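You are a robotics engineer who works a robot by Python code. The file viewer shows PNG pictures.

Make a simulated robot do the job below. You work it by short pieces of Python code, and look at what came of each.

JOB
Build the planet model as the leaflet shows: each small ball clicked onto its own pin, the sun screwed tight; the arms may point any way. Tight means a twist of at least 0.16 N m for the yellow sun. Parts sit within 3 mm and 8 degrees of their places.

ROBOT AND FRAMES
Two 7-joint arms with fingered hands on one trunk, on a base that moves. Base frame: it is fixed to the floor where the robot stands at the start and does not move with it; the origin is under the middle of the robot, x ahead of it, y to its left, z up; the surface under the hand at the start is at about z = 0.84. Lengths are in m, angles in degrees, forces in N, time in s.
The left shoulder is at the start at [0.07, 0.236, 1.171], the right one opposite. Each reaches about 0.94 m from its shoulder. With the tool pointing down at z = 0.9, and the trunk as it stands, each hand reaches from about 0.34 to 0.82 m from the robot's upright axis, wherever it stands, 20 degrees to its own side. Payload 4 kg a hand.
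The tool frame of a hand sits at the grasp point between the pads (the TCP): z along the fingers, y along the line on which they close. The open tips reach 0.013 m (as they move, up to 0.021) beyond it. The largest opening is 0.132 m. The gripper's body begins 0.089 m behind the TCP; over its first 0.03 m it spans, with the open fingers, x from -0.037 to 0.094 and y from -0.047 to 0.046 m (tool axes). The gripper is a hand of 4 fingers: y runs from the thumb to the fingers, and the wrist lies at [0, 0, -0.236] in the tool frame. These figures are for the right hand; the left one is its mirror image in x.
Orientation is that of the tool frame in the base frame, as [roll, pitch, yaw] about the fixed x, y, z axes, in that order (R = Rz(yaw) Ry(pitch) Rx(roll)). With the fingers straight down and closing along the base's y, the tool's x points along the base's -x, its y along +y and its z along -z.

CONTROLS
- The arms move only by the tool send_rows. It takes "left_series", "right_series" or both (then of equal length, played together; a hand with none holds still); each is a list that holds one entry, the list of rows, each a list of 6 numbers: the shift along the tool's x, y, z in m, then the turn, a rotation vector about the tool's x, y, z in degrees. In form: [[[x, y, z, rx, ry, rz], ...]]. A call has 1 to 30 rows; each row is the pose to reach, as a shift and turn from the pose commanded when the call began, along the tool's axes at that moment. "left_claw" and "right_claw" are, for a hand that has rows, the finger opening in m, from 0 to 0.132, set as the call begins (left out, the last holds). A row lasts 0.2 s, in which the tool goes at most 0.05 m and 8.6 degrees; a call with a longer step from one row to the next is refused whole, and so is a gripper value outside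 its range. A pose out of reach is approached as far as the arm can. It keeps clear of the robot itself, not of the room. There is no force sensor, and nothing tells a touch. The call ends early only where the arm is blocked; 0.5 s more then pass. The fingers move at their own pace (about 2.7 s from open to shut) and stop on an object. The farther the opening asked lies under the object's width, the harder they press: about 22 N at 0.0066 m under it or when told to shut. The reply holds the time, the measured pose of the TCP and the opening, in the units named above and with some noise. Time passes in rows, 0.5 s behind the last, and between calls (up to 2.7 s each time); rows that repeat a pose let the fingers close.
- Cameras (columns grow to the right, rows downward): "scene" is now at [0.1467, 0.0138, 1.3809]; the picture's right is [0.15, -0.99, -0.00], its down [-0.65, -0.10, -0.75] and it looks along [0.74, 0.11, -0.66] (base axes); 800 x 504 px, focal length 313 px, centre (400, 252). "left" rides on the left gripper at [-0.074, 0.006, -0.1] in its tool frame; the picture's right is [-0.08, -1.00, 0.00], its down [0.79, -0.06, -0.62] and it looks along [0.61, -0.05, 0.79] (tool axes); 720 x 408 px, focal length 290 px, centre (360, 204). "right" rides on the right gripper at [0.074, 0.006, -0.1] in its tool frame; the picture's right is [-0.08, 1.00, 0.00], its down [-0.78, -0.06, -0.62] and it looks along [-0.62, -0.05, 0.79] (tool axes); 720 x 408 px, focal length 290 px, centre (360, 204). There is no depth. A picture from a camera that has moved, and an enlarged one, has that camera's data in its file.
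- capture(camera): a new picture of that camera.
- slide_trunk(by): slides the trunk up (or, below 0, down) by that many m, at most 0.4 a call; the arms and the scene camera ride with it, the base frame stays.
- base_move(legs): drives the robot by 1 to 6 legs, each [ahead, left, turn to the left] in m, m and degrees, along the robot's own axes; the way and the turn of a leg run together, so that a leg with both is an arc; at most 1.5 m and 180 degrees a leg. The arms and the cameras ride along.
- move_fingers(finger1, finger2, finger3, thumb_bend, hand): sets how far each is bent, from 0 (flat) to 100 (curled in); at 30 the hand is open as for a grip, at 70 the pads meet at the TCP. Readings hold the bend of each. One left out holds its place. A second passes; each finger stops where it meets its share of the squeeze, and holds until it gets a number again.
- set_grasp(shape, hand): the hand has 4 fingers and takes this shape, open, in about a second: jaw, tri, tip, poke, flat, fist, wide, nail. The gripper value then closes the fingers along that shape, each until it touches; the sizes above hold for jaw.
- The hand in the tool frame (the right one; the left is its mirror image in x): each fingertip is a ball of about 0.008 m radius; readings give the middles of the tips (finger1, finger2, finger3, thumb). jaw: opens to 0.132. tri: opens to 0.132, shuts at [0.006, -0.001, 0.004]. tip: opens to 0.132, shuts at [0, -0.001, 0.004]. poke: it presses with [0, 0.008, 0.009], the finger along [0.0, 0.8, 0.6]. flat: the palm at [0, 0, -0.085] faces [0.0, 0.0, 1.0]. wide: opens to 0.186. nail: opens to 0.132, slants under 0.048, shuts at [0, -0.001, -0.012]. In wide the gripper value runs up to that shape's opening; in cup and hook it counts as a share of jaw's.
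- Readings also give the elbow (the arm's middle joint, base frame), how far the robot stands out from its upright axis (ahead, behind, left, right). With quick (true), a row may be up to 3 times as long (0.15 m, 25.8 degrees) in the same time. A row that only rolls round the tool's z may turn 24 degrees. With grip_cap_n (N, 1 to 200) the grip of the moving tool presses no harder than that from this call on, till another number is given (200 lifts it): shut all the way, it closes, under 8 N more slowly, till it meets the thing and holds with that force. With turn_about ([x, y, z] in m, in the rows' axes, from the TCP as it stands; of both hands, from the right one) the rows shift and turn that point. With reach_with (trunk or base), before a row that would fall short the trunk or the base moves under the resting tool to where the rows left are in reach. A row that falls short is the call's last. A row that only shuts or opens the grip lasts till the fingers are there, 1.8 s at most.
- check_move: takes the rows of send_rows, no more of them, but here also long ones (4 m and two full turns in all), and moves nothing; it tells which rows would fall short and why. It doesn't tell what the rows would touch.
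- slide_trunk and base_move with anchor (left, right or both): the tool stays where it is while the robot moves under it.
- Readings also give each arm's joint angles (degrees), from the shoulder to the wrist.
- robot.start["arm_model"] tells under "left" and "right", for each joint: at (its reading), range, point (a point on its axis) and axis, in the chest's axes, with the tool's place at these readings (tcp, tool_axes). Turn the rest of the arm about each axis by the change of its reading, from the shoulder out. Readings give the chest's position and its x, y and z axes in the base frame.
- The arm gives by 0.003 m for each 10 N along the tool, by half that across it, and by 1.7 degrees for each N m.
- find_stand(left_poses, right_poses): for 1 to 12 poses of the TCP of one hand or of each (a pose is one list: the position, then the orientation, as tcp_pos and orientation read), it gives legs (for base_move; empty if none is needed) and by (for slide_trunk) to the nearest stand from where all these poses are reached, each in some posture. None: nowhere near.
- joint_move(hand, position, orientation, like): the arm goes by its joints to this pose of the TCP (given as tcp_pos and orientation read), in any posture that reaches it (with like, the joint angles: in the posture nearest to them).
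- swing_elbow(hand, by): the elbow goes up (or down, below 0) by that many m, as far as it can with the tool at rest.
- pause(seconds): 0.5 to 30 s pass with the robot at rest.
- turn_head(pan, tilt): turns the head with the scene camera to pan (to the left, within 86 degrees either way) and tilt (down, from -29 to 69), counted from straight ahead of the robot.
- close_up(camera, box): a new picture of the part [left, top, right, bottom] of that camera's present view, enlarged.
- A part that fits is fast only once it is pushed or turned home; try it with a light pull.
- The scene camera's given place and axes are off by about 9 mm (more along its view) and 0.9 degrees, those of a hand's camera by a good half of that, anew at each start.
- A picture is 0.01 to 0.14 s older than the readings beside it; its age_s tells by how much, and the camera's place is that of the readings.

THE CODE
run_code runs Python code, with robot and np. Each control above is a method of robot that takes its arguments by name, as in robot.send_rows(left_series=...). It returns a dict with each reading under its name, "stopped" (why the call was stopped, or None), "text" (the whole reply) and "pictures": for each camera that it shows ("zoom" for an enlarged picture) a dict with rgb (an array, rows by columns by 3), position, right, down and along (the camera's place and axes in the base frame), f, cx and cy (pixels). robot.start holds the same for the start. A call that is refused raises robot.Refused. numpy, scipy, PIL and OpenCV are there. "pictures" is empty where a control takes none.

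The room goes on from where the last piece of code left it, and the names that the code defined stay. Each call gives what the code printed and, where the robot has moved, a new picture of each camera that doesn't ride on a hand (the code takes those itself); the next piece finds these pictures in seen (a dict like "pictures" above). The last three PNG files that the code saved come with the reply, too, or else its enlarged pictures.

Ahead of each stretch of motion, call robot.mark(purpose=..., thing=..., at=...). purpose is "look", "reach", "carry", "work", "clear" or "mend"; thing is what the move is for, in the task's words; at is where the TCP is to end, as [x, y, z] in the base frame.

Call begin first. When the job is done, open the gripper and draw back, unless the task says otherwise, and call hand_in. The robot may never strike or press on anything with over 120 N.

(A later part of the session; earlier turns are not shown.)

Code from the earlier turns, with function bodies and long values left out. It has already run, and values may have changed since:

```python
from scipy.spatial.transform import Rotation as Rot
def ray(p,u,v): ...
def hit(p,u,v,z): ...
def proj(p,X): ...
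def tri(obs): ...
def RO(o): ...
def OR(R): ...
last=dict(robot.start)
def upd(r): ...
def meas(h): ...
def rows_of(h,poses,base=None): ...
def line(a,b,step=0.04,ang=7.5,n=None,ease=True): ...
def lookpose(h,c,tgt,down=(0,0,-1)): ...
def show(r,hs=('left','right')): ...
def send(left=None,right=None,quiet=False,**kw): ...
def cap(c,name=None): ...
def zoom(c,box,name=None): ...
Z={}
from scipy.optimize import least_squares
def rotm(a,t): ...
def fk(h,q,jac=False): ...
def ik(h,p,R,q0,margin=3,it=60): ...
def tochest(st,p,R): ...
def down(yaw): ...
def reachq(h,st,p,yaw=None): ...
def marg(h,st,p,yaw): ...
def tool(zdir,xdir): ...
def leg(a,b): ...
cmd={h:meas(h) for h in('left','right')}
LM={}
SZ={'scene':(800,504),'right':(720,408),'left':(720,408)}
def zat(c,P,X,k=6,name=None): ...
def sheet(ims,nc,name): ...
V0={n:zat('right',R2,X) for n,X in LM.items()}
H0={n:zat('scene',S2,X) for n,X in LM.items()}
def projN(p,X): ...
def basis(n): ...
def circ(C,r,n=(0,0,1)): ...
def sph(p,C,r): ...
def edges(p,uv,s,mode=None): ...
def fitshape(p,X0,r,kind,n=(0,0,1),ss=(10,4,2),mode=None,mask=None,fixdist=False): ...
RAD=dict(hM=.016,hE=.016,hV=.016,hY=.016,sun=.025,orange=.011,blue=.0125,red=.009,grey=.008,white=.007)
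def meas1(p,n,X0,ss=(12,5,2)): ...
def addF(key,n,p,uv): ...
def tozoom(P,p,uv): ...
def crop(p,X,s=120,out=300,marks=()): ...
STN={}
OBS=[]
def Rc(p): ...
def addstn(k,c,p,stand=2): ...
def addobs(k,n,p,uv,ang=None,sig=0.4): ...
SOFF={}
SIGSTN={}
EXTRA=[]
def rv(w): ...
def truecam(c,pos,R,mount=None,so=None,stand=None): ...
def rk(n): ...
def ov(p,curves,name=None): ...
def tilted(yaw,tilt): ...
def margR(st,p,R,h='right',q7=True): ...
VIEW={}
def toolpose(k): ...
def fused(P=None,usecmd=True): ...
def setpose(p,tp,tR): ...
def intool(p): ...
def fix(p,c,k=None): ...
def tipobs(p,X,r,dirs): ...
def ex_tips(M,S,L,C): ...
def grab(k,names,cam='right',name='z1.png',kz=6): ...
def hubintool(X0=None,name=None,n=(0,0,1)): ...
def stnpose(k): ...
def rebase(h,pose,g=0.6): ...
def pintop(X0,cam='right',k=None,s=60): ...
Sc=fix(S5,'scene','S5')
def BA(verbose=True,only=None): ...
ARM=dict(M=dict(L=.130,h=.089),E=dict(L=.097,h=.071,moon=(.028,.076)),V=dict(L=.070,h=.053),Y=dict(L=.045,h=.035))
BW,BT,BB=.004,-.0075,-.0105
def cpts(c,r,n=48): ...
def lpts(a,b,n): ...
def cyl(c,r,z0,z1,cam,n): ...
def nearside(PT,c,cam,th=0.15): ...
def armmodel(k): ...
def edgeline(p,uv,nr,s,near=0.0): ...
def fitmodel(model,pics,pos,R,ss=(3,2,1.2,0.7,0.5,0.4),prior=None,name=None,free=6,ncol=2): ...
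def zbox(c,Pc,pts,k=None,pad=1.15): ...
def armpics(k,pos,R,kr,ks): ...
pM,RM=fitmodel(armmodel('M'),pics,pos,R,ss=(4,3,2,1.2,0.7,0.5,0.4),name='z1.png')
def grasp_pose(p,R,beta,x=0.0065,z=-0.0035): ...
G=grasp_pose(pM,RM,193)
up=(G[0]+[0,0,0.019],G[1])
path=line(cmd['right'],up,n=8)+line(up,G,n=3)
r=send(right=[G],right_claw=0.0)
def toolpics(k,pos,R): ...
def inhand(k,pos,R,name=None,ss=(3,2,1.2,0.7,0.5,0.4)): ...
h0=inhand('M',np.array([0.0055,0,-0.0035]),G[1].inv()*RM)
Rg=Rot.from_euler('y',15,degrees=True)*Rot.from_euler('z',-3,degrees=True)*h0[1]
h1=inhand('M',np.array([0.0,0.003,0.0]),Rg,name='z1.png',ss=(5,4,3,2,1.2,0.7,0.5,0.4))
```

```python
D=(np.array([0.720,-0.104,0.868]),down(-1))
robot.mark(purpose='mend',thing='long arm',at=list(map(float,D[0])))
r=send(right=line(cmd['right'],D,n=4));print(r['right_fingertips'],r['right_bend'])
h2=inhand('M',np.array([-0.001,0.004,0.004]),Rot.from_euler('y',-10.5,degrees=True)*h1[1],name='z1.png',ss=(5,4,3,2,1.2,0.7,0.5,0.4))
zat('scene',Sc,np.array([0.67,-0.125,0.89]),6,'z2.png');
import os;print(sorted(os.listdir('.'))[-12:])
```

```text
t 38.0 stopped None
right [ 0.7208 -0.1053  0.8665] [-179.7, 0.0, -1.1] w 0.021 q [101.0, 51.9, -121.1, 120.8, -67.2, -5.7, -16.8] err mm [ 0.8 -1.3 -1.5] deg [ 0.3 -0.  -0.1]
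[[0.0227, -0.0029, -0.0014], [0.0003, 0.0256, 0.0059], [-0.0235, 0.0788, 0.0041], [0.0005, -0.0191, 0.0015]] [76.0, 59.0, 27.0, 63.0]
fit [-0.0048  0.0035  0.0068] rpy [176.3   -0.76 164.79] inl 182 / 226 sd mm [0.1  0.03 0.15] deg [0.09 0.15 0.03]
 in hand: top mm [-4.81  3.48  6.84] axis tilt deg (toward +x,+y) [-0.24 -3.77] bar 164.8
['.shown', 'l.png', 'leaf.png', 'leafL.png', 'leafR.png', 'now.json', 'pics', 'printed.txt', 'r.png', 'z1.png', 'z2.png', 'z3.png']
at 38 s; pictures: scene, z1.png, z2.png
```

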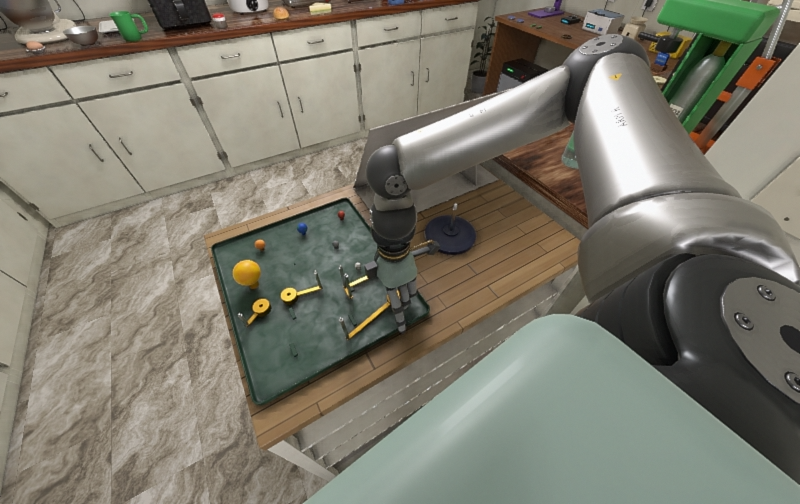

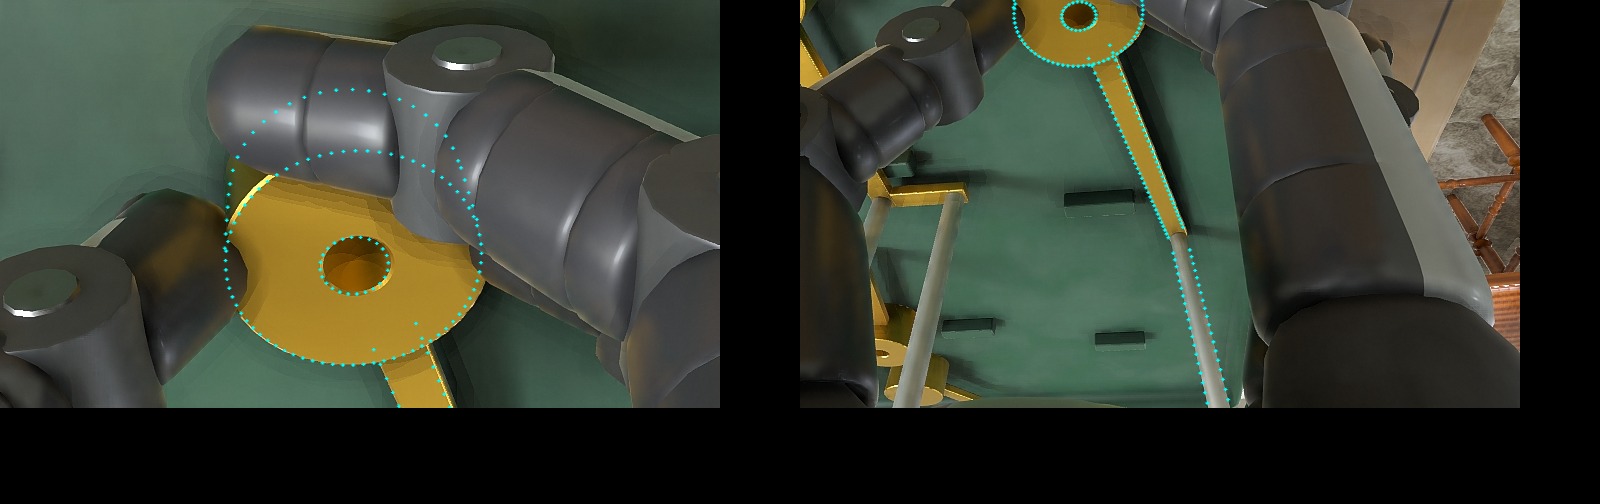

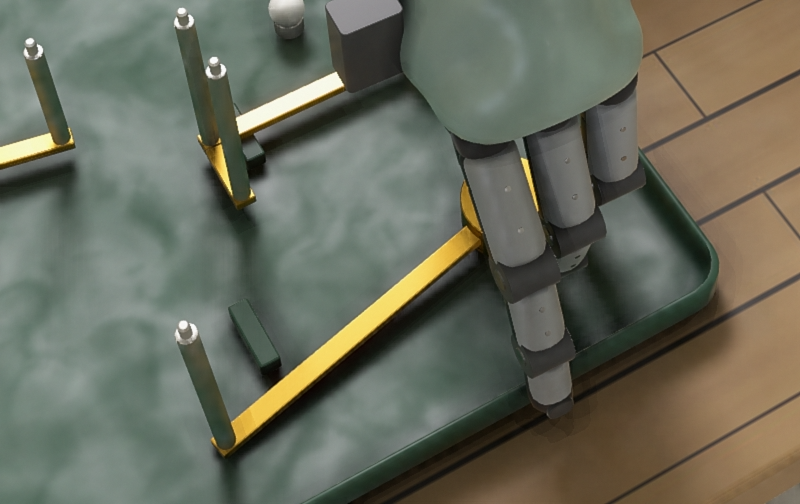

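```python
U=(D[0]+[0,0,0.028],down(12))
r=send(right=[D,D,D]+line(D,U,n=3),right_claw=0.06)
r=upd(robot.set_grasp(shape='jaw',hand='right'));print(r['right_fingertips'])
grab('R8',['hE','white','grey'],name=None);grab('S8',['hV','hY','sun','orange','blue','red','grey','white','post'],'scene',name=None)
o=BA(False)
pos,R=np.array([0.717,-0.108,0.8642]),RO([0,3.5,194]);pics=armpics('M',pos,R,'R8','S8')
pM,RM=fitmodel(armmodel('M'),pics,pos,R,ss=(5,4,3,2,1.2,0.7,0.5,0.4),name='z1.png')
```

```text
t 40.9 stopped None
right [ 0.7197 -0.1054  0.8952] [-179.8, -0.1, 11.9] w 0.0603 q [105.6, 52.4, -121.2, 122.7, -69.0, -2.2, -28.4] err mm [-0.3 -1.4 -0.8] deg [ 0.2 -0.1 -0.1]
[[0.0232, 0.0722, 0.0064], [-0.0004, 0.0725, 0.0047], [-0.0232, 0.0752, 0.0052], [0.0, -0.0749, 0.0035]]
cost 23.5 outliers []
fit [ 0.7197 -0.1091  0.8647] rpy [  -0.59    3.5  -166.85] inl 413 / 516 sd mm [0.02 0.01 0.04] deg [0.05 0.03 0.02]
at 42 s; pictures: scene, z1.png
```

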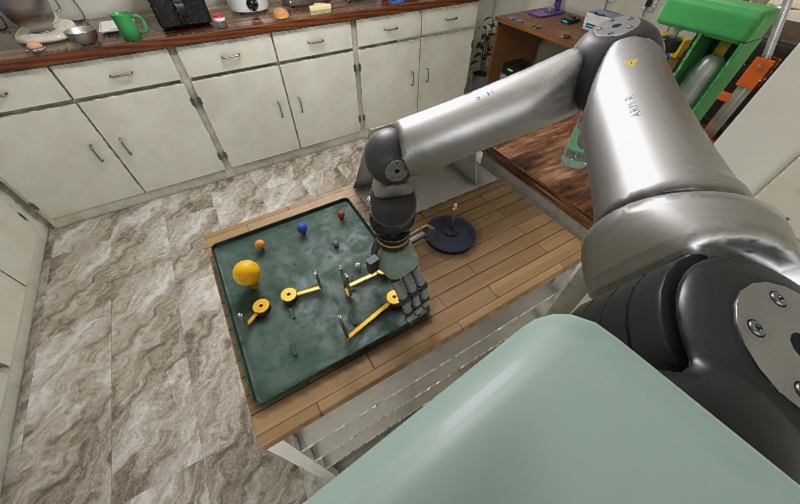

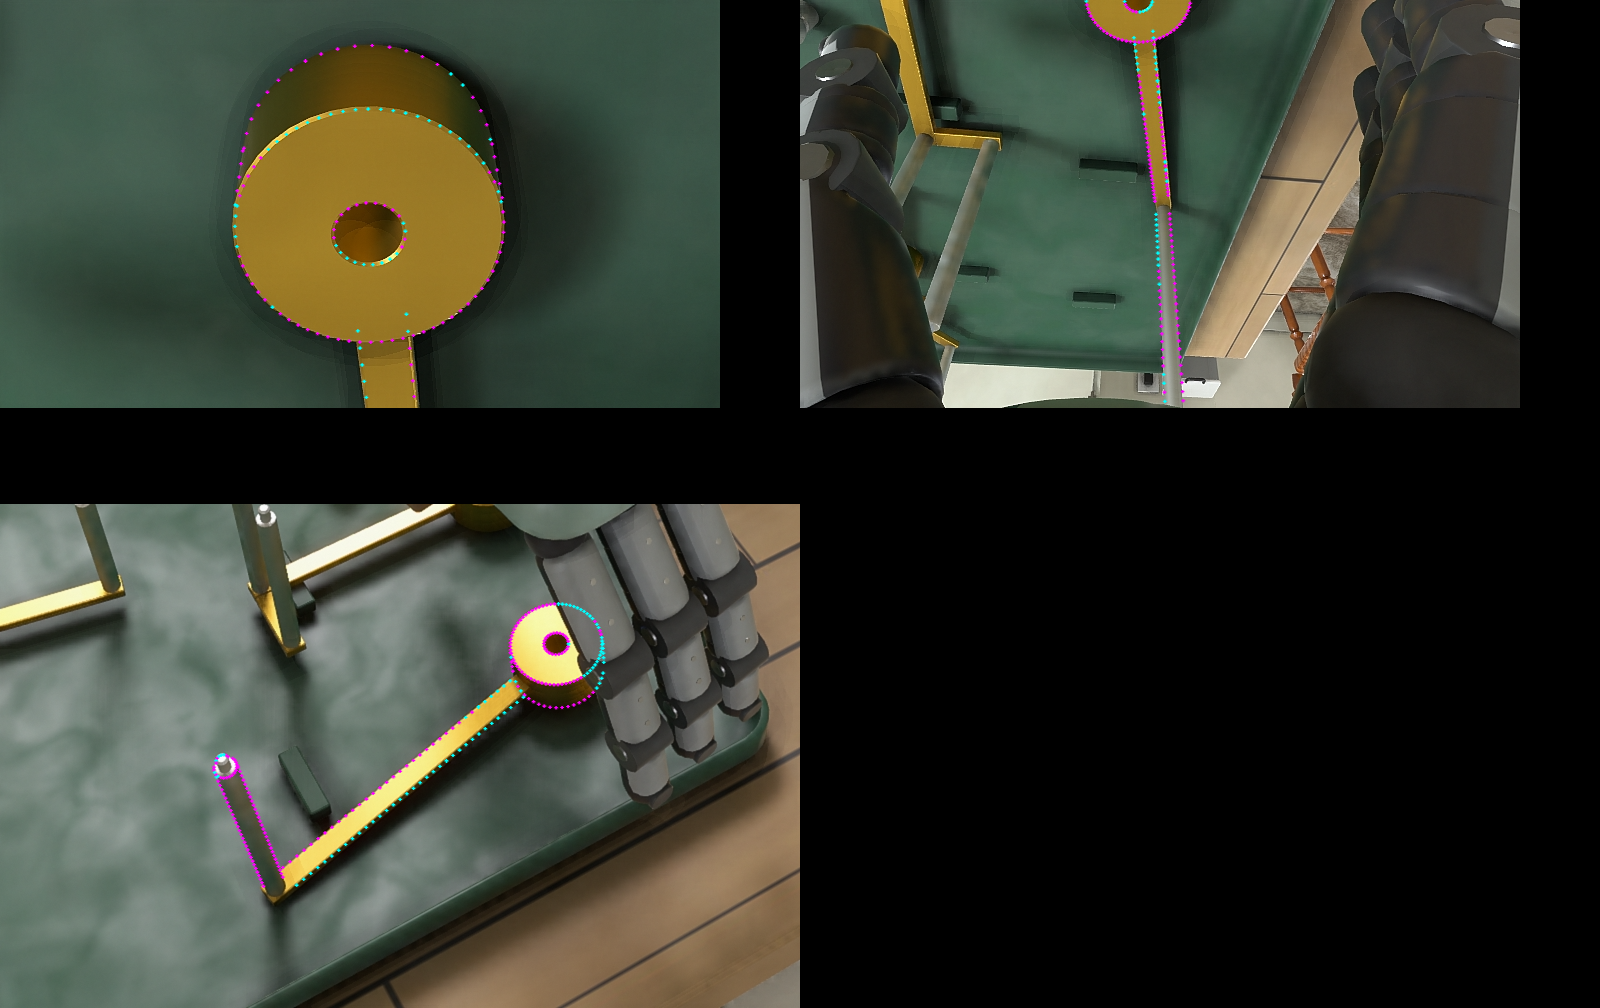

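```python
rebase('right',stnpose('R8'),0.7)
pM[2]=0.8643
G=grasp_pose(pM,RM,128,x=0,z=-0.0038);print(G[0],OR(G[1]))
for t in([.023,.032,.005],[0,.032,.005],[-.023,.032,.005],[0,-.034,.004],[-.023,0,.005]):print(G[0]+G[1].apply(t))
up=(G[0]+[0,0,0.022],G[1])
path=line(cmd['right'],up,n=9)+line(up,G,n=3)
robot.mark(purpose='mend',thing='long arm',at=list(map(float,G[0])))
r=send(right=path,right_claw=0.046)
print(r['right_fingertips'],r['right_bend'])
h0=inhand('M',np.array([0,0,-0.0038]),G[1].inv()*RM,name='z1.png');cap('right','r.png');
```

```text
[ 0.7199 -0.109   0.8605] [177.6022  -2.6248  65.2226]
[ 0.7589 -0.1014  0.8579]
[ 0.7492 -0.1223  0.8569]
[ 0.7396 -0.1432  0.8558]
[ 0.6893 -0.0946  0.8551]
[ 0.7106 -0.1297  0.8545]
t 44.7 stopped None
right [ 0.7185 -0.1093  0.8609] [177.8, -2.7, 65.1] w 0.0464 q [103.9, 47.6, -126.5, 121.9, -65.3, -7.6, -78.6] err mm [-1.4 -0.3  0.4] deg [ 0.2  0.1 -0.1]
[[0.0225, 0.0305, 0.0047], [0.0003, 0.0306, 0.0055], [-0.0229, 0.031, 0.0045], [0.0006, -0.0331, 0.0027]] [56.0, 56.0, 56.0, 56.0]
fit [-0.     -0.0001 -0.0033] rpy [-179.99   -0.99 -129.22] inl 208 / 260 sd mm [0.04 0.02 0.07] deg [0.11 0.08 0.05]
 in hand: top mm [-0.03 -0.1  -3.31] axis tilt deg (toward +x,+y) [0.61 0.77] bar -129.2
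at 45 s; pictures: scene, z1.png, r.png
```

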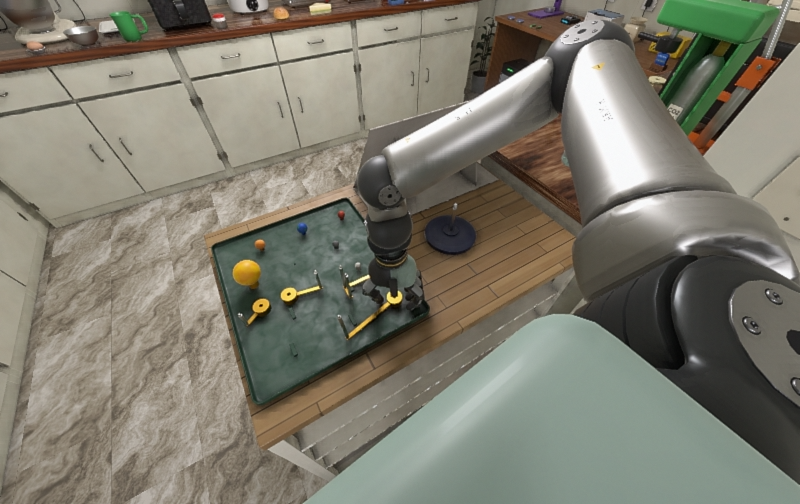

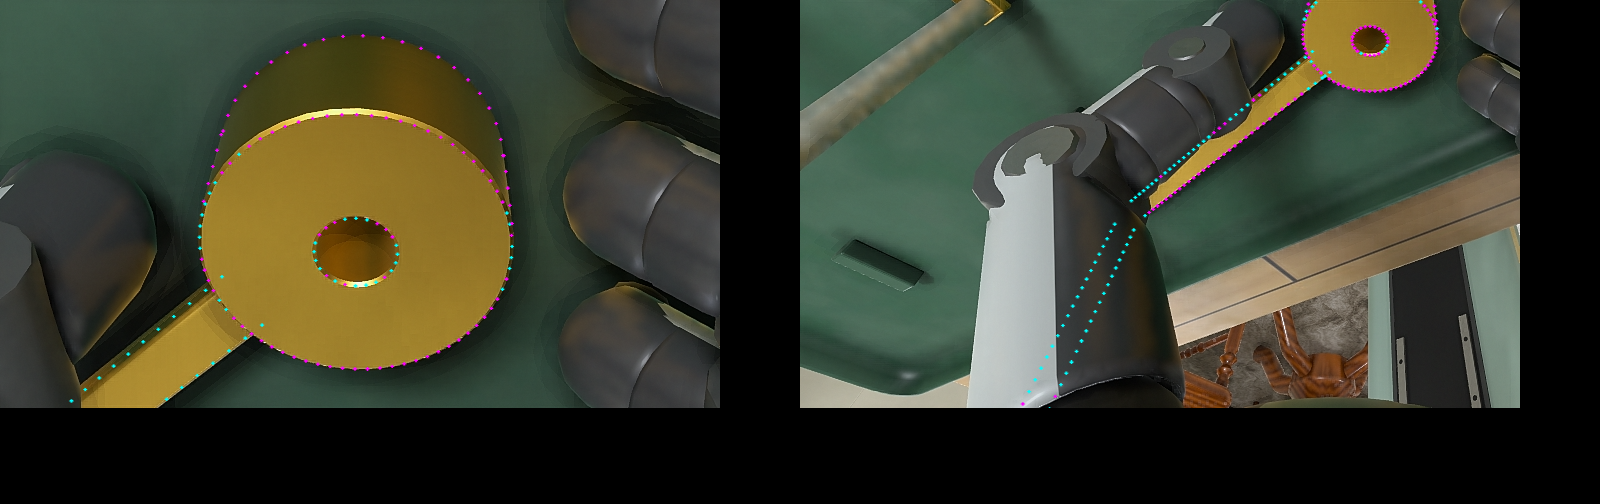

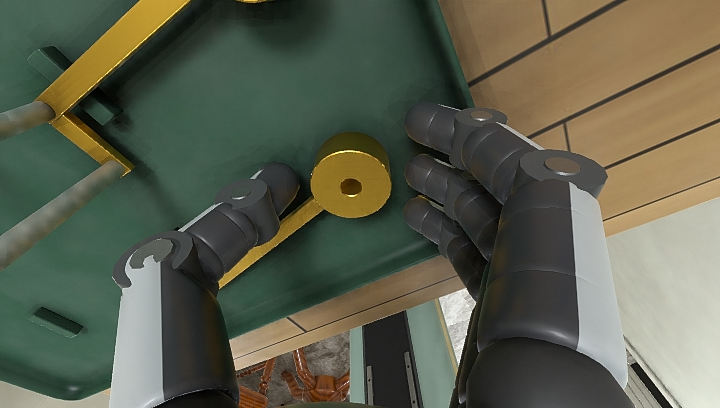

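```python
r=send(right=[G],right_claw=0.018)
print(r['right_fingertips'],r['right_bend'])
zoom('right',[260,105,460,235],'z1.png');S=cap('scene');zat('scene',fix(S,'scene'),pM+[-0.03,0,0.01],6,'z2.png');
```

```text
t 46.0 stopped None
right [ 0.72   -0.1104  0.8605] [177.8, -2.6, 65.1] w 0.0263 q [103.8, 47.4, -126.5, 121.8, -65.4, -7.6, -78.5] err mm [ 0.1 -1.4 -0. ] deg [ 0.1  0.2 -0.1]
[[0.0228, 0.011, 0.0018], [-0.0002, 0.0271, 0.0057], [-0.0221, 0.0102, 0.0023], [0.0001, -0.0184, 0.0006]] [70.0, 58.0, 70.0, 63.0]
at 46 s; pictures: scene, z1.png, z2.png
```

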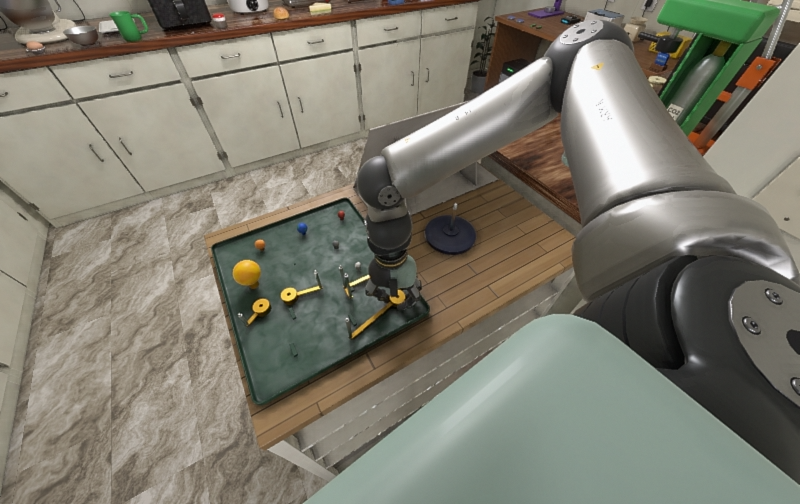

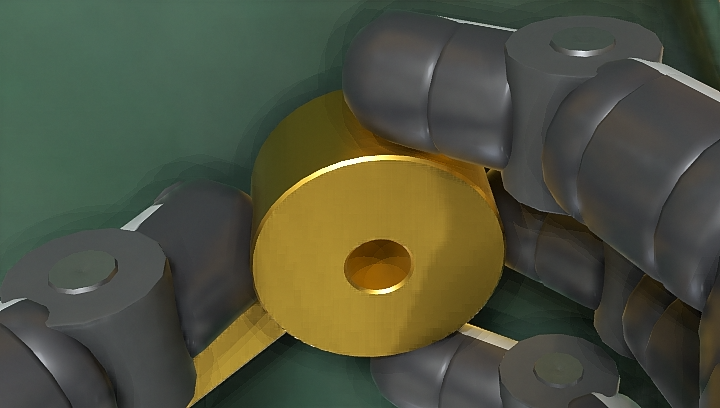

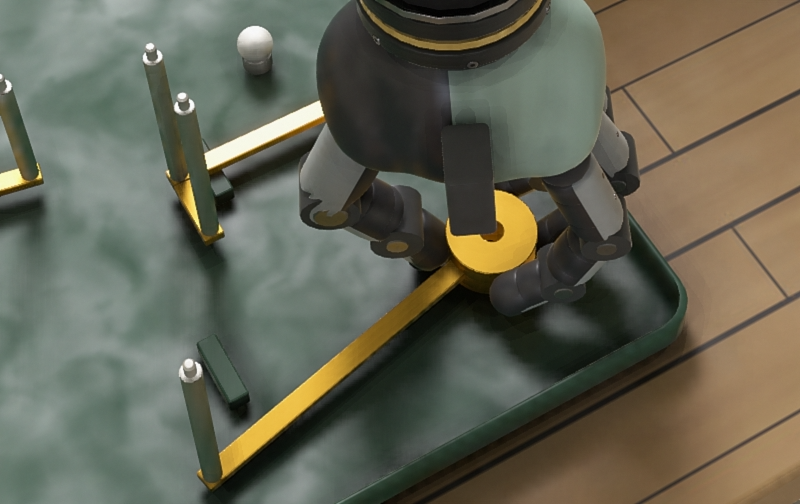

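```python
def worldfit(k,tag,guess,name='z1.png',ss=(4,3,2,1.2,0.7,0.5,0.4),rl=('hE','white','grey','post'),sl=('hV','hY','sun','orange','blue','red','grey','white','post')):
    grab('R'+tag,rl,name=None);grab('S'+tag,sl,'scene',name=None);localfit('R'+tag);localfit('S'+tag)
    tp,tR=stnpose('R'+tag);pos,R=tp+tR.apply(guess[0]),tR*guess[1]
    p,R=fitmodel(armmodel(k),armpics(k,pos,R,'R'+tag,'S'+tag),pos,R,ss=ss,name=name)
    h=(tR.inv().apply(p-tp),tR.inv()*R);ax=h[1].apply([0,0,-1]);aw=R.apply([0,0,1])
    print(' in hand: top mm',np.round(h[0]*1e3,2),'axis tilt deg',np.round(np.degrees(ax[:2]),2),'bar',np.round(np.degrees(np.arctan2(*h[1].apply([1,0,0])[1::-1])),1),'| world tilt',np.round(np.degrees(aw[:2]),2))
    return (p,R),h,(tp,tR)
def localfit(k):
    ob=[o for o in OBS if o[0]==k];sg=np.array(SIGSTN.get(k,[5e-4]*3+[.0015]*3))
    def res(x):
        pos,R=truecam(*STN[k][:3],None,x);r=list(x/sg)
        for s,n,xy,ang,s_ in ob:
            d=R.T@(LM[n]-pos);r+=list((d[:2]/d[2]-xy)/np.hypot(s_,1.2e-4/d[2]))
        return r
    o=least_squares(res,np.zeros(6),loss='soft_l1',x_scale=1e-3);SOFF[k]=o.x
    print(k,len(ob),'marks, cost',round(o.cost,1),np.round(o.x[:3]*1e3,1),np.round(np.degrees(o.x[3:]),2))
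w,h0,tcp=worldfit('M','9',(np.array([0,0.0045,-0.005]),h0[1]),name=None)
Rlev=RO([0,0,OR(w[1])[2]])*h0[1].inv();print(OR(Rlev))
robot.mark(purpose='carry',thing='long arm',at=[0.95,0.0,0.876])
r=send(right=line(G,(G[0]+[0,0,0.035],down(65)),n=4));print(r['right_fingertips'],r['right_bend'])
w,h1,tcp=worldfit('M','10',h0)
```

```text
R9 0 marks, cost 0.0 [0. 0. 0.] [0. 0. 0.]
S9 9 marks, cost 0.8 [-0.1 -0.1  0.1] [0.02 0.02 0.  ]
fit [ 0.7249 -0.1125  0.866 ] rpy [  -6.2     3.84 -166.89] inl 293 / 356 sd mm [0.02 0.02 0.04] deg [0.07 0.05 0.03]
 in hand: top mm [-0.51  5.99 -4.88] axis tilt deg [ 4.62 -3.08] bar -128.1 | world tilt [-2.31 -6.89]
[176.9047   4.6263  64.9143]
t 47.3 stopped None
right [ 0.7204 -0.1114  0.8961] [179.9, -0.2, 64.9] w 0.0227 q [108.0, 51.5, -124.2, 124.0, -67.5, -1.9, -80.0] err mm [ 0.5 -2.4  0.6] deg [ 0.1 -0.2 -0.1]
[[0.0229, 0.0091, 0.0019], [0.0001, 0.0261, 0.0059], [-0.023, 0.0106, 0.002], [0.0, -0.018, 0.0023]] [70.0, 59.0, 70.0, 63.0]
R10 0 marks, cost 0.0 [0. 0. 0.] [0. 0. 0.]
S10 9 marks, cost 0.1 [-0.  -0.   0.1] [0.01 0.01 0.01]
fit [ 0.7239 -0.1132  0.8993] rpy [  -6.75    2.46 -166.2 ] inl 319 / 429 sd mm [0.02 0.02 0.03] deg [0.06 0.03 0.02]
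 in hand: top mm [-1.15  4.88 -3.15] axis tilt deg [ 6.66 -2.41] bar -128.8 | world tilt [-0.76 -7.12]
at 47 s; pictures: scene, z1.png
```

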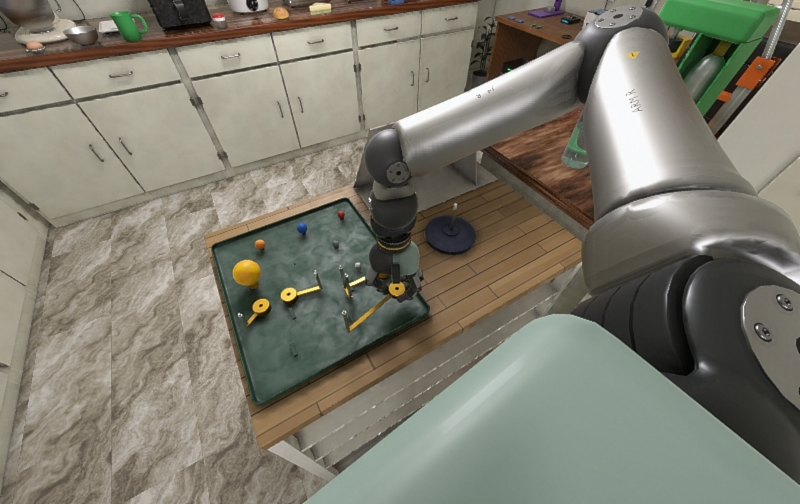

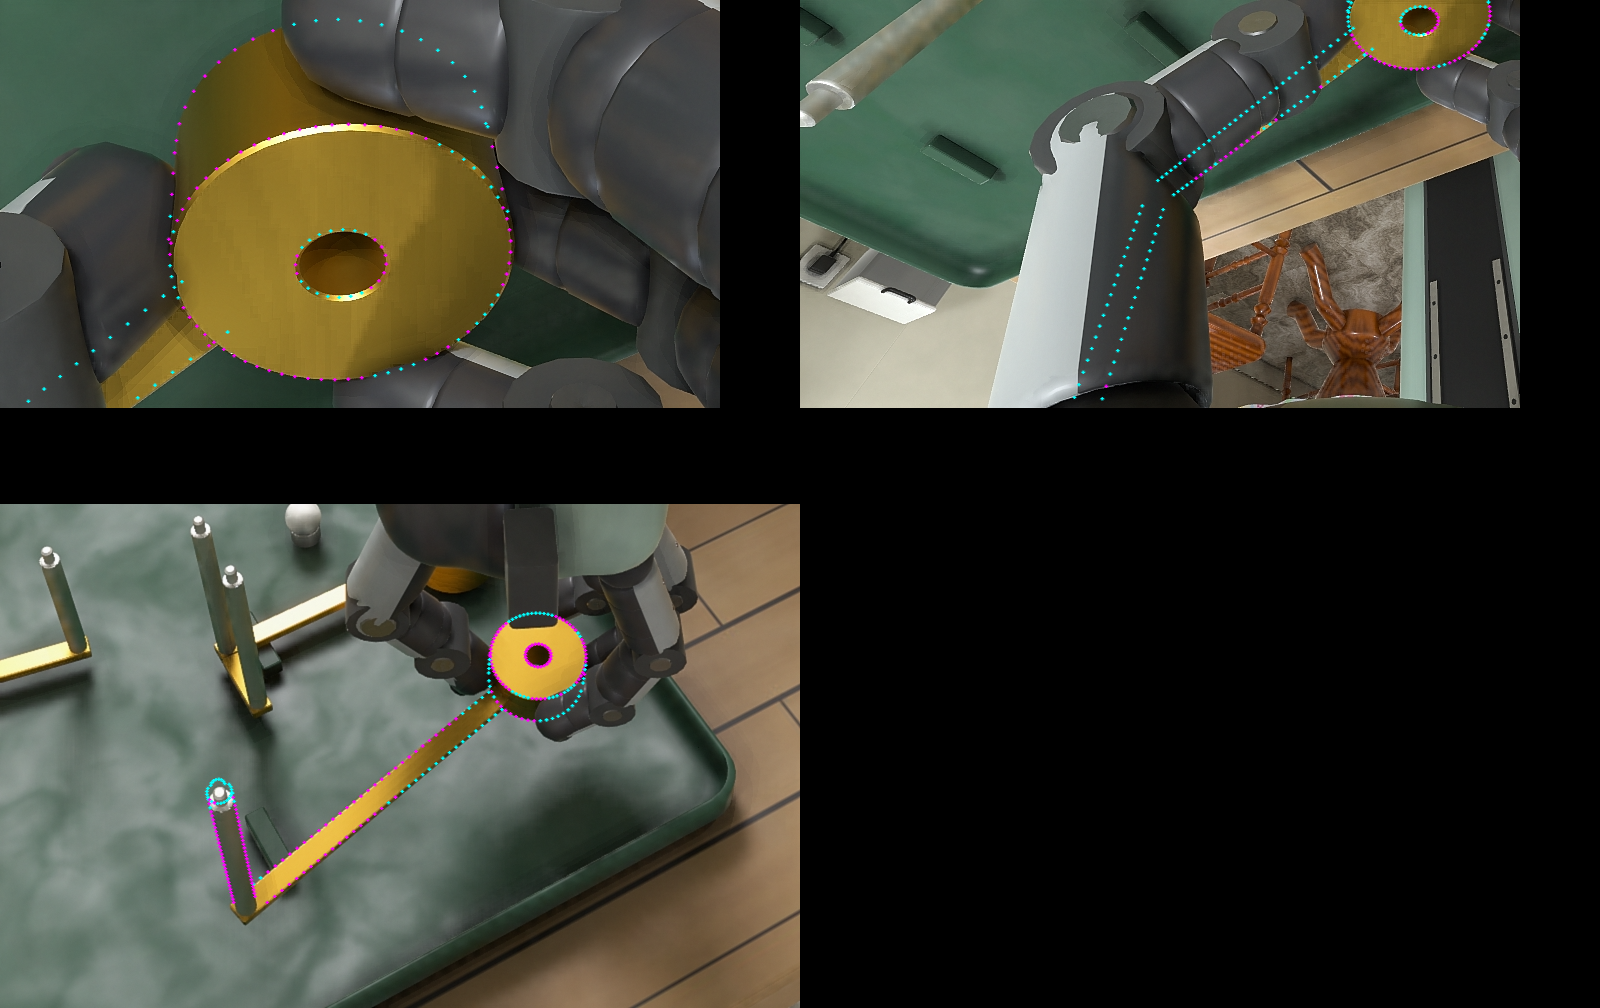

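```python
RAD['collar']=0.0198;LM['collar']=np.r_[LM['post'][:2],0.8595];ims=[]
for k,p in(('S2',H0['base']),('R2',V0['base']),('S1',Z['s_d'])):
    pc=fix(p,STN[k][0],k);o=fitshape(pc,LM['collar'],RAD['collar'],'c',ss=(5,3,2));print(k,o['C'],o['n']);addobs(k,'collar',p,o['uv'],o['ang'],0.6);ims.append(crop(p,o['uv'],70,300,[o['pts']]))
sheet(ims,3,'z2.png')
EXTRA[:]=[ex_tips,lambda M,S,L,C:(L['collar'][:2]-L['post'][:2])/1e-4]
o=BA(only=['post','collar']);print(RAD['collar'])
def curve(ctrl,Ra,Rb,step=0.04,ang=7.5,n=None,rot=(0,1),rvec=None):
    """Bezier through control points, eased; orientation turns between the shares rot of the way"""
    from math import comb
    C=np.array(ctrl,float);m=len(C)-1;u=np.linspace(0,1,400);B=sum(comb(m,i)*(u**i*(1-u)**(m-i))[:,None]*C[i] for i in range(m+1))
    s=np.r_[0,np.cumsum(np.linalg.norm(np.diff(B,axis=0),axis=1))];rvv=(Ra.inv()*Rb).as_rotvec() if rvec is None else None
    th=np.degrees(np.linalg.norm(rvv)) if rvec is None else abs(rvec)+np.degrees(((Rot.from_euler('z',rvec,degrees=True)*Ra).inv()*Rb).magnitude())
    n=n or max(4,int(np.ceil(1.26*max(s[-1]/step,th/ang/(rot[1]-rot[0])))));t=np.arange(1,n+1)/n;ta=.2;v=1/(1-ta)
    t=np.where(t<ta,v*t*t/(2*ta),np.where(t>1-ta,1-v*(1-t)**2/(2*ta),v*(t-ta/2)));out=[]
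    for x in t:
        p=np.array([np.interp(x*s[-1],s,B[:,j]) for j in range(3)]);y=np.clip((x-rot[0])/(rot[1]-rot[0]),0,1)
        if rvec is None:R=Ra*Rot.from_rotvec(rvv*y)
        else:
            e=((Rot.from_euler('z',rvec,degrees=True)*Ra).inv()*Rb).as_rotvec();R=Rot.from_euler('z',rvec*y,degrees=True)*Ra*Rot.from_rotvec(e*y)
        out.append((p,R))
    return out
def tcp_for(pos,R,h):
    Rt=R*h[1].inv();return pos-Rt.apply(h[0]),Rt
def chk(path,h='right'):
    ok=True
    t=robot.check_move(**{h+'_series':[rows_of(h,path if len(path)<=30 else path[::-1][::2][::-1])]})['text'];print(len(path),'rows:',t.split('\n')[0]);return t.startswith('every')
rebase('right',tcp,0.6)
Hv=tcp_for(LM['post']+[0,0,0.018+0.012],RO([0,0,187]),h1);print(Hv[0],OR(Hv[1]))
c=cmd['right'];path=curve([c[0],c[0]+[0.02,0,0.09],Hv[0]+[-0.08,-0.04,0.02],Hv[0]],c[1],Hv[1],step=0.035)
if chk(path):
    r=send(right=path);print(r['right_fingertips'],r['right_bend']);cap('right','r.png')
```

```text
S2 [ 0.9455 -0.0045  0.8681] 105
R2 [ 0.9471 -0.0011  0.8659] 109
S1 [0.9461 0.0006 0.8642] 70
cost 25.6 outliers []
scene [4.  8.  6.6] [ 0.5  -0.   -0.46] +- [1.1 0.9 1.1] [0.07 0.11 0.12]
right [3.1 3.6 0.1] [-0.42 -0.05 -0.19] +- [0.3 0.3 0.6] [0.06 0.1  0.12]
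collar [0.95   0.0004 0.8616] +- [0.6 0.7 0.8]
post [0.95   0.0004 0.9498] +- [0.6 0.7 0.7]
0.01996589997553939
[0.9464 0.0036 0.9763] [177.5736   6.6722  57.9167]
11 rows: every row is in reach
t 50.6 stopped None
right [0.9479 0.0029 0.9745] [177.9, 6.7, 58.4] w 0.021 q [117.9, 57.6, -132.0, 78.5, -81.2, 21.8, -126.4] err mm [ 1.5 -0.7 -1.8] deg [0.1 0.3 0.4]
[[0.0225, 0.0126, 0.0028], [0.0, 0.0241, 0.0068], [-0.0233, 0.0115, 0.0034], [-0.0001, -0.0214, 0.004]] [69.0, 60.0, 69.0, 63.0]
at 51 s; pictures: scene, z2.png, r.png
```

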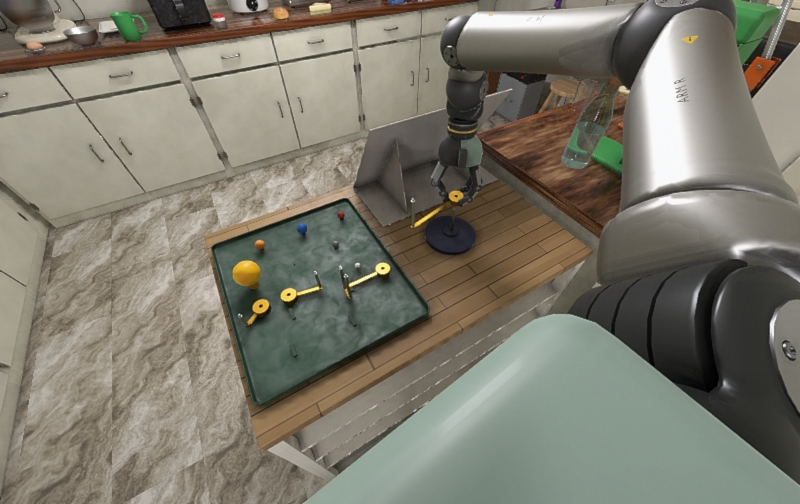

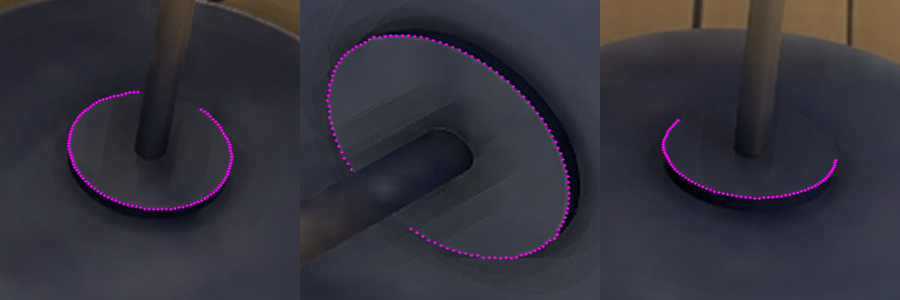

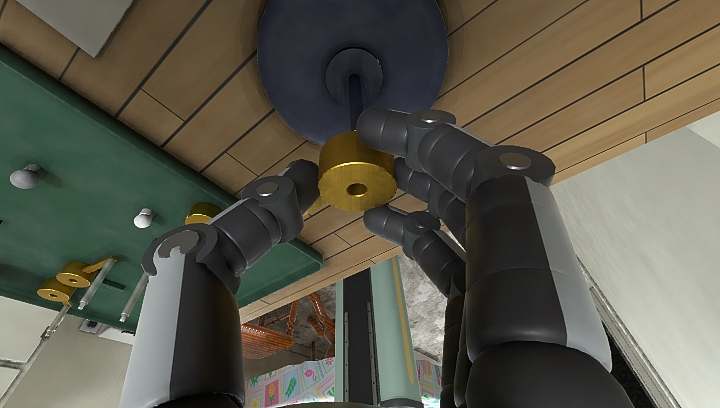

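```python
def grab(k,names,cam='right',name='z1.png',kz=6):
    P=cap(cam)
    if cam=='right': addstn(k,cam,setpose(P,*fused(P,False)));SIGSTN[k]=[4e-4]*3+[.0014]*3
    else: addstn(k,cam,P)
    OBS[:]=[o for o in OBS if o[0]!=k]
    SOFF.pop(k,None);Pc=fix(P,cam,k);ims=[];VIEW[k]={'full':P};W,H=SZ[cam]
    for n in names:
        X=LM[n];u,v=proj(Pc,X);d=X-Pc['position']
        if not(5<u<W-5 and 5<v<H-5 and d@Pc['along']>0): continue
        r=RAD.get(rk(n),0.003);rp=r/(d@Pc['along'])*P['f']*np.hypot(1,np.hypot(u-P['cx'],v-P['cy'])/P['f'])
        p=zat(cam,Pc,X,min(kz,H/(2.7*rp)));VIEW[k][n]=p;pc=fix(p,cam,k);s=max(7,min(30,0.002*p['f']/np.linalg.norm(d)))
        try:
            if n.startswith('post'): o=fitshape(pc,X,RAD['post'],'c',ss=(s,4,2))
            elif n.startswith('collar'): o=fitshape(pc,X,RAD['collar'],'c',ss=(s,4,2))
            elif n[0]=='h': o=fitshape(pc,X,RAD['hub'],'c',ss=(s,5,2),mode=(-.7,-.7,0))
            else: o=fitshape(pc,X,RAD[rk(n)],'s',ss=(s,5,2))
        except Exception as e: o=None
        if o is None or o['n']<60 or abs(o['ang']*np.linalg.norm(d)/r-1)>(0.2 if n=='post' else 0.04):
            ims.append(255-crop(pc,X,rp*p['f']/P['f']*1.5+15,200)//4-150);continue
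        addobs(k,n,p,o['uv'],None if n.startswith('post') else o['ang'],0.5)
        ims.append(crop(p,o['uv'],rp*p['f']/P['f']*1.3+8,200,[o['pts'],o['uv']]))
    if ims and name:sheet(ims,6,name)
    return P
SL=['hE','hV','hY','sun','orange','blue','red','grey','white','collar']
w,h2,tcp=worldfit('M','11',(np.array([-0.001,0.002,-0.002]),h1[1]),rl=('collar','white','grey','hV','hY'),sl=SL)
print([(o[0],o[1]) for o in OBS if o[0] in('R11',)])
def gap(w,depth=0.018,ref='post'):
    b=w[0]+w[1].apply([0,0,-depth]);print('bottom minus post tip mm',np.round((b-LM[ref])*1e3,2));return b-LM[ref]
gap(w);zat('scene',fix(VIEW['S11']['full'],'scene','S11'),LM['post']+[-0.03,0,0],6,'z2.png');
```

```text
R11 5 marks, cost 4.3 [-0.5  0.3 -0.1] [ 0.01 -0.04 -0.01]
S11 10 marks, cost 1.2 [-0.1  0.1  0.1] [ 0.01 -0.    0.01]
fit [0.9481 0.0013 0.9769] rpy [  -6.04    1.94 -172.79] inl 178 / 269 sd mm [0.03 0.03 0.03] deg [0.1  0.06 0.04]
 in hand: top mm [-2.07  2.58 -2.31] axis tilt deg [12.52 -4.47] bar -128.4 | world tilt [-1.16 -6.22]
[('R11', 'collar'), ('R11', 'white'), ('R11', 'grey'), ('R11', 'hV'), ('R11', 'hY')]
bottom minus post tip mm [-1.5   2.89  9.27]
at 51 s; pictures: z1.png, z2.png
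```

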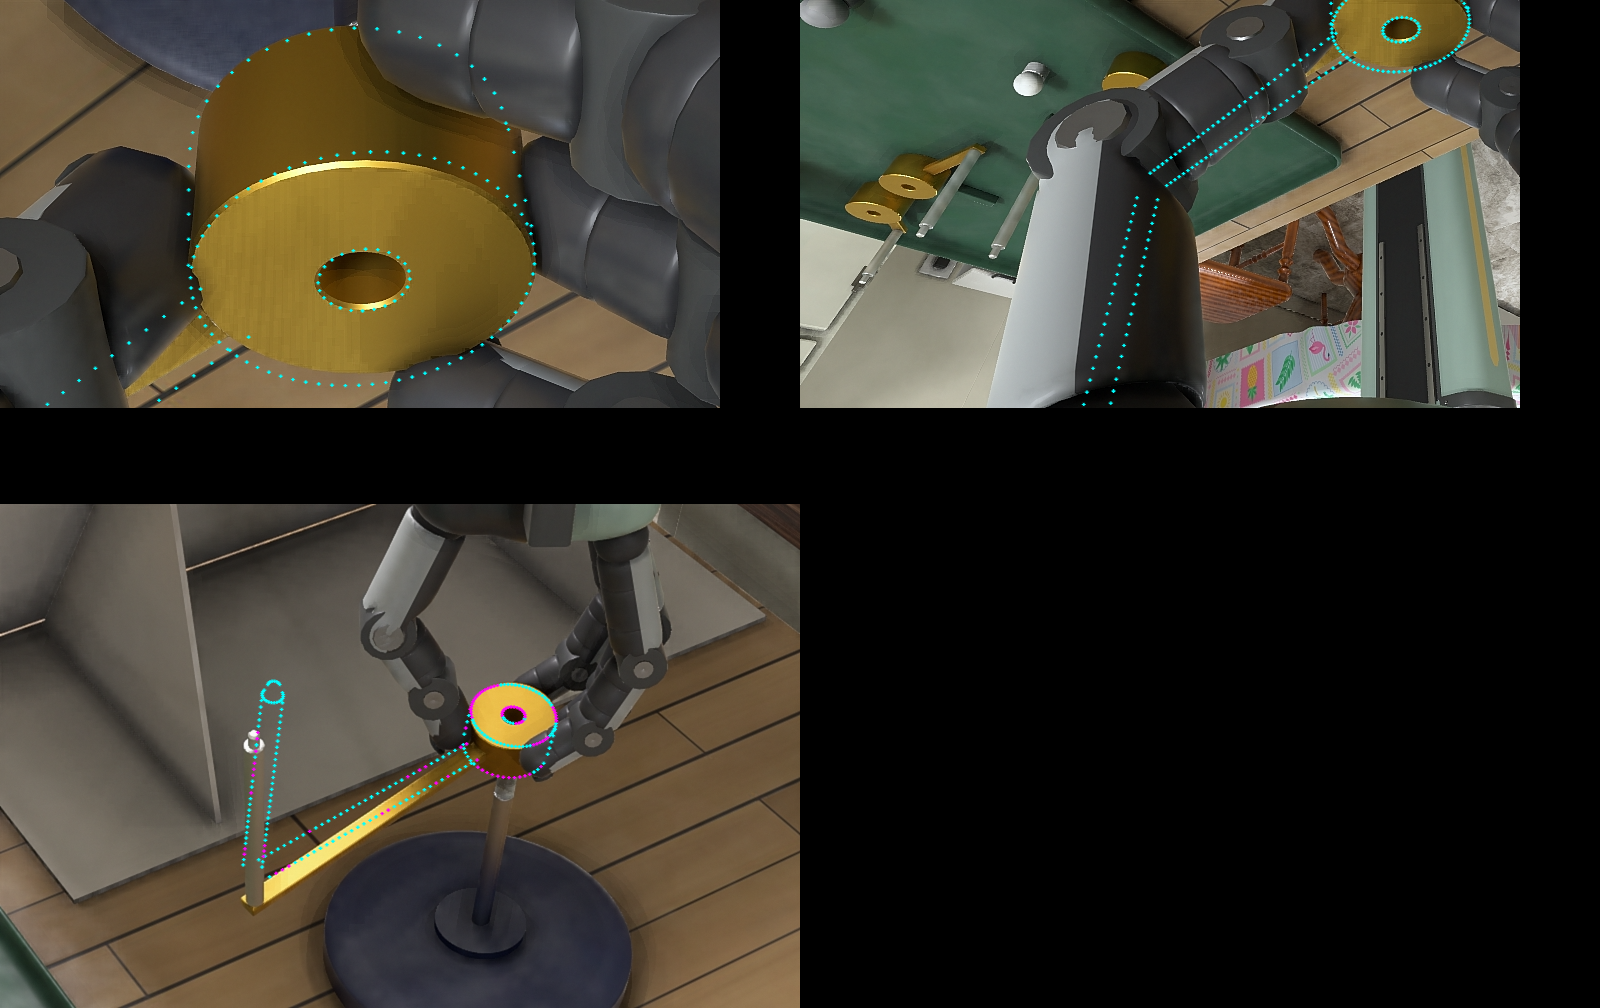

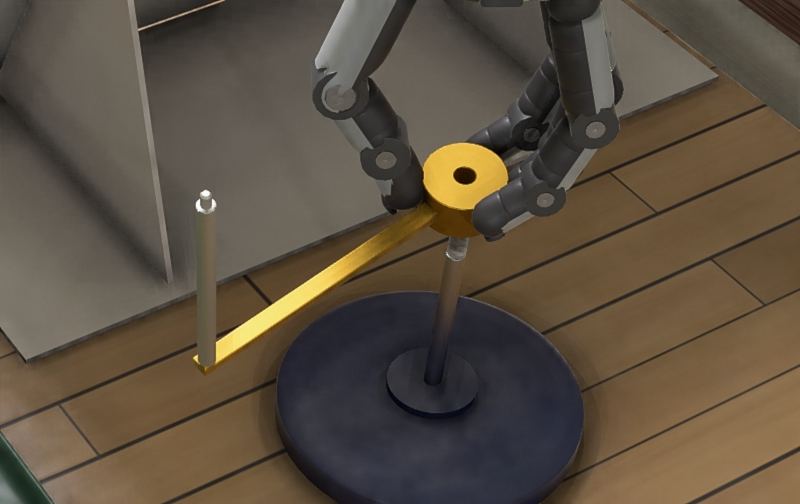

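```python
def refit(k,tag,p,R,tip=None,name='z1.png',ss=(3,2,1.2,0.7,0.5,0.4)):
    tp,tR=stnpose('R'+tag)
    if tip is not None:
        pic,uvs=tip;A=ARM[k];pts=[(A['L'],0,A['h']),(A['L'],0,BT)]
        f=lambda x:np.r_[np.concatenate([proj(pic,p+(Rot.from_rotvec(x)*R).apply(q))-uv for q,uv in zip(pts,uvs)]),x*3]
        R=Rot.from_rotvec(least_squares(f,np.zeros(3)).x)*R;print('start',OR(R))
    p,R=fitmodel(armmodel(k),armpics(k,p,R,'R'+tag,'S'+tag),p,R,ss=ss,name=name)
    h=(tR.inv().apply(p-tp),tR.inv()*R);ax=h[1].apply([0,0,-1]);aw=R.apply([0,0,1])
    print(' in hand: top mm',np.round(h[0]*1e3,2),'axis tilt deg',np.round(np.degrees(ax[:2]),2),'bar',np.round(np.degrees(np.arctan2(*h[1].apply([1,0,0])[1::-1])),1),'| world tilt',np.round(np.degrees(aw[:2]),2))
    return (p,R),h,(tp,tR)
pz=fix(zat('scene',fix(VIEW['S11']['full'],'scene','S11'),LM['post']+[-0.03,0,0],6),'scene','S11')
w,h2,tcp=refit('M','11',*w,tip=(pz,[(205.5,194),(206.5,360)]));gap(w)
```

```text
start [  -6.5673    8.5863 -172.6642]
fit [0.9479 0.0013 0.9767] rpy [  -7.03    8.41 -172.78] inl 312 / 446 sd mm [0.02 0.02 0.02] deg [0.05 0.03 0.02]
 in hand: top mm [-2.19  2.43 -2.1 ] axis tilt deg [17.19 -0.08] bar -127.7 | world tilt [-7.37 -8.01]
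bottom minus post tip mm [0.25 3.4  9.29]
at 51 s; pictures: z1.png
```

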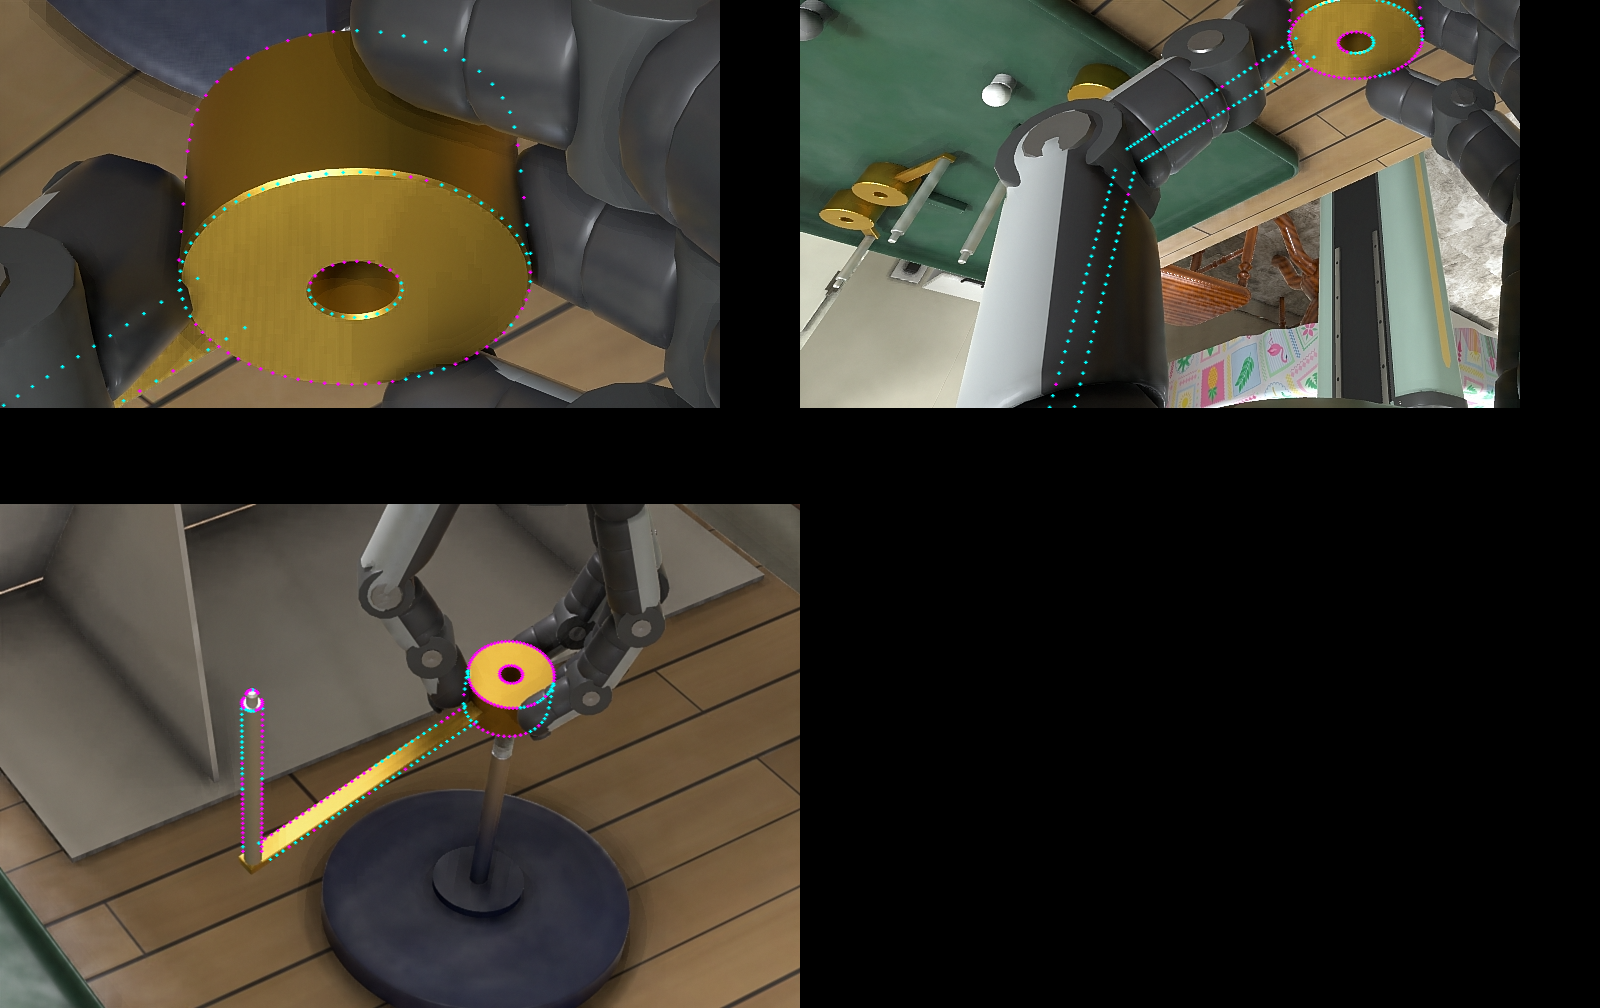

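```python
def crept(h,deg,piv=np.array([0,0,0.0054])):
    Q=Rot.from_euler('y',deg,degrees=True);return piv+Q.apply(h[0]-piv),Q*h[1]
print('cmd vs seen',(tcp[0]-cmd['right'][0])*1e3,(tcp[1]*cmd['right'][1].inv()).as_rotvec(degrees=True))
rebase('right',tcp,0.85)
hp=crept(h2,3.5);print(np.degrees(hp[1].apply([0,0,-1])[:2]))
def over(h,dz,az): return tcp_for(LM['post']+[0,0,0.018+dz],RO([0,0,az]),h)
A1=over(crept(h2,3),0.0045,187);A2=over(hp,0.001,187);A3=over(crept(h2,4),-0.003,187)
path=line(cmd['right'],A1,n=2)+[A2,A3]
print(A3[0],OR(A3[1]))
if chk(path):
    r=send(right=path);print(r['right_fingertips'],r['right_bend'])
    w,h3,tcp=worldfit('M','12',crept(h2,5),rl=('collar','white','grey','hV','hY'),sl=SL);gap(w)
    pz=fix(zat('scene',fix(VIEW['S12']['full'],'scene','S12'),LM['post']+[-0.03,0,0],6,'z2.png'),'scene','S12')
```

```text
cmd vs seen [ 0.5721  0.5859 -2.0109] [0.0614 0.1776 0.3307]
[20.4941 -0.08  ]
[0.9489 0.0032 0.962 ] [179.914   21.4583  57.974 ]
4 rows: every row is in reach
t 51.9 stopped None
right [0.9488 0.0024 0.9632] [179.7, 21.8, 57.8] w 0.021 q [108.9, 42.5, -145.4, 52.2, -84.8, 50.8, -145.3] err mm [-0.1 -0.8  1.2] deg [-0.4  0.  -0.1]
[[0.0225, 0.0126, 0.0028], [0.0, 0.0241, 0.0068], [-0.0233, 0.0115, 0.0034], [-0.0001, -0.0214, 0.004]] [68.0, 60.0, 69.0, 63.0]
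R12 5 marks, cost 6.3 [-0.4  1.2 -0.2] [-0.01 -0.01 -0.09]
S12 10 marks, cost 1.2 [-0.1  0.1  0. ] [ 0.01 -0.    0.01]
fit [0.9494 0.0011 0.9645] rpy [   1.1     0.31 -173.08] inl 342 / 430 sd mm [0.02 0.03 0.02] deg [0.05 0.03 0.03]
 in hand: top mm [-3.13  2.26 -1.27] axis tilt deg [20.67  0.65] bar -127.0 | world tilt [-0.44  1.05]
bottom minus post tip mm [-0.47  0.39 -3.28]
at 52 s; pictures: scene, z1.png, z2.png
```

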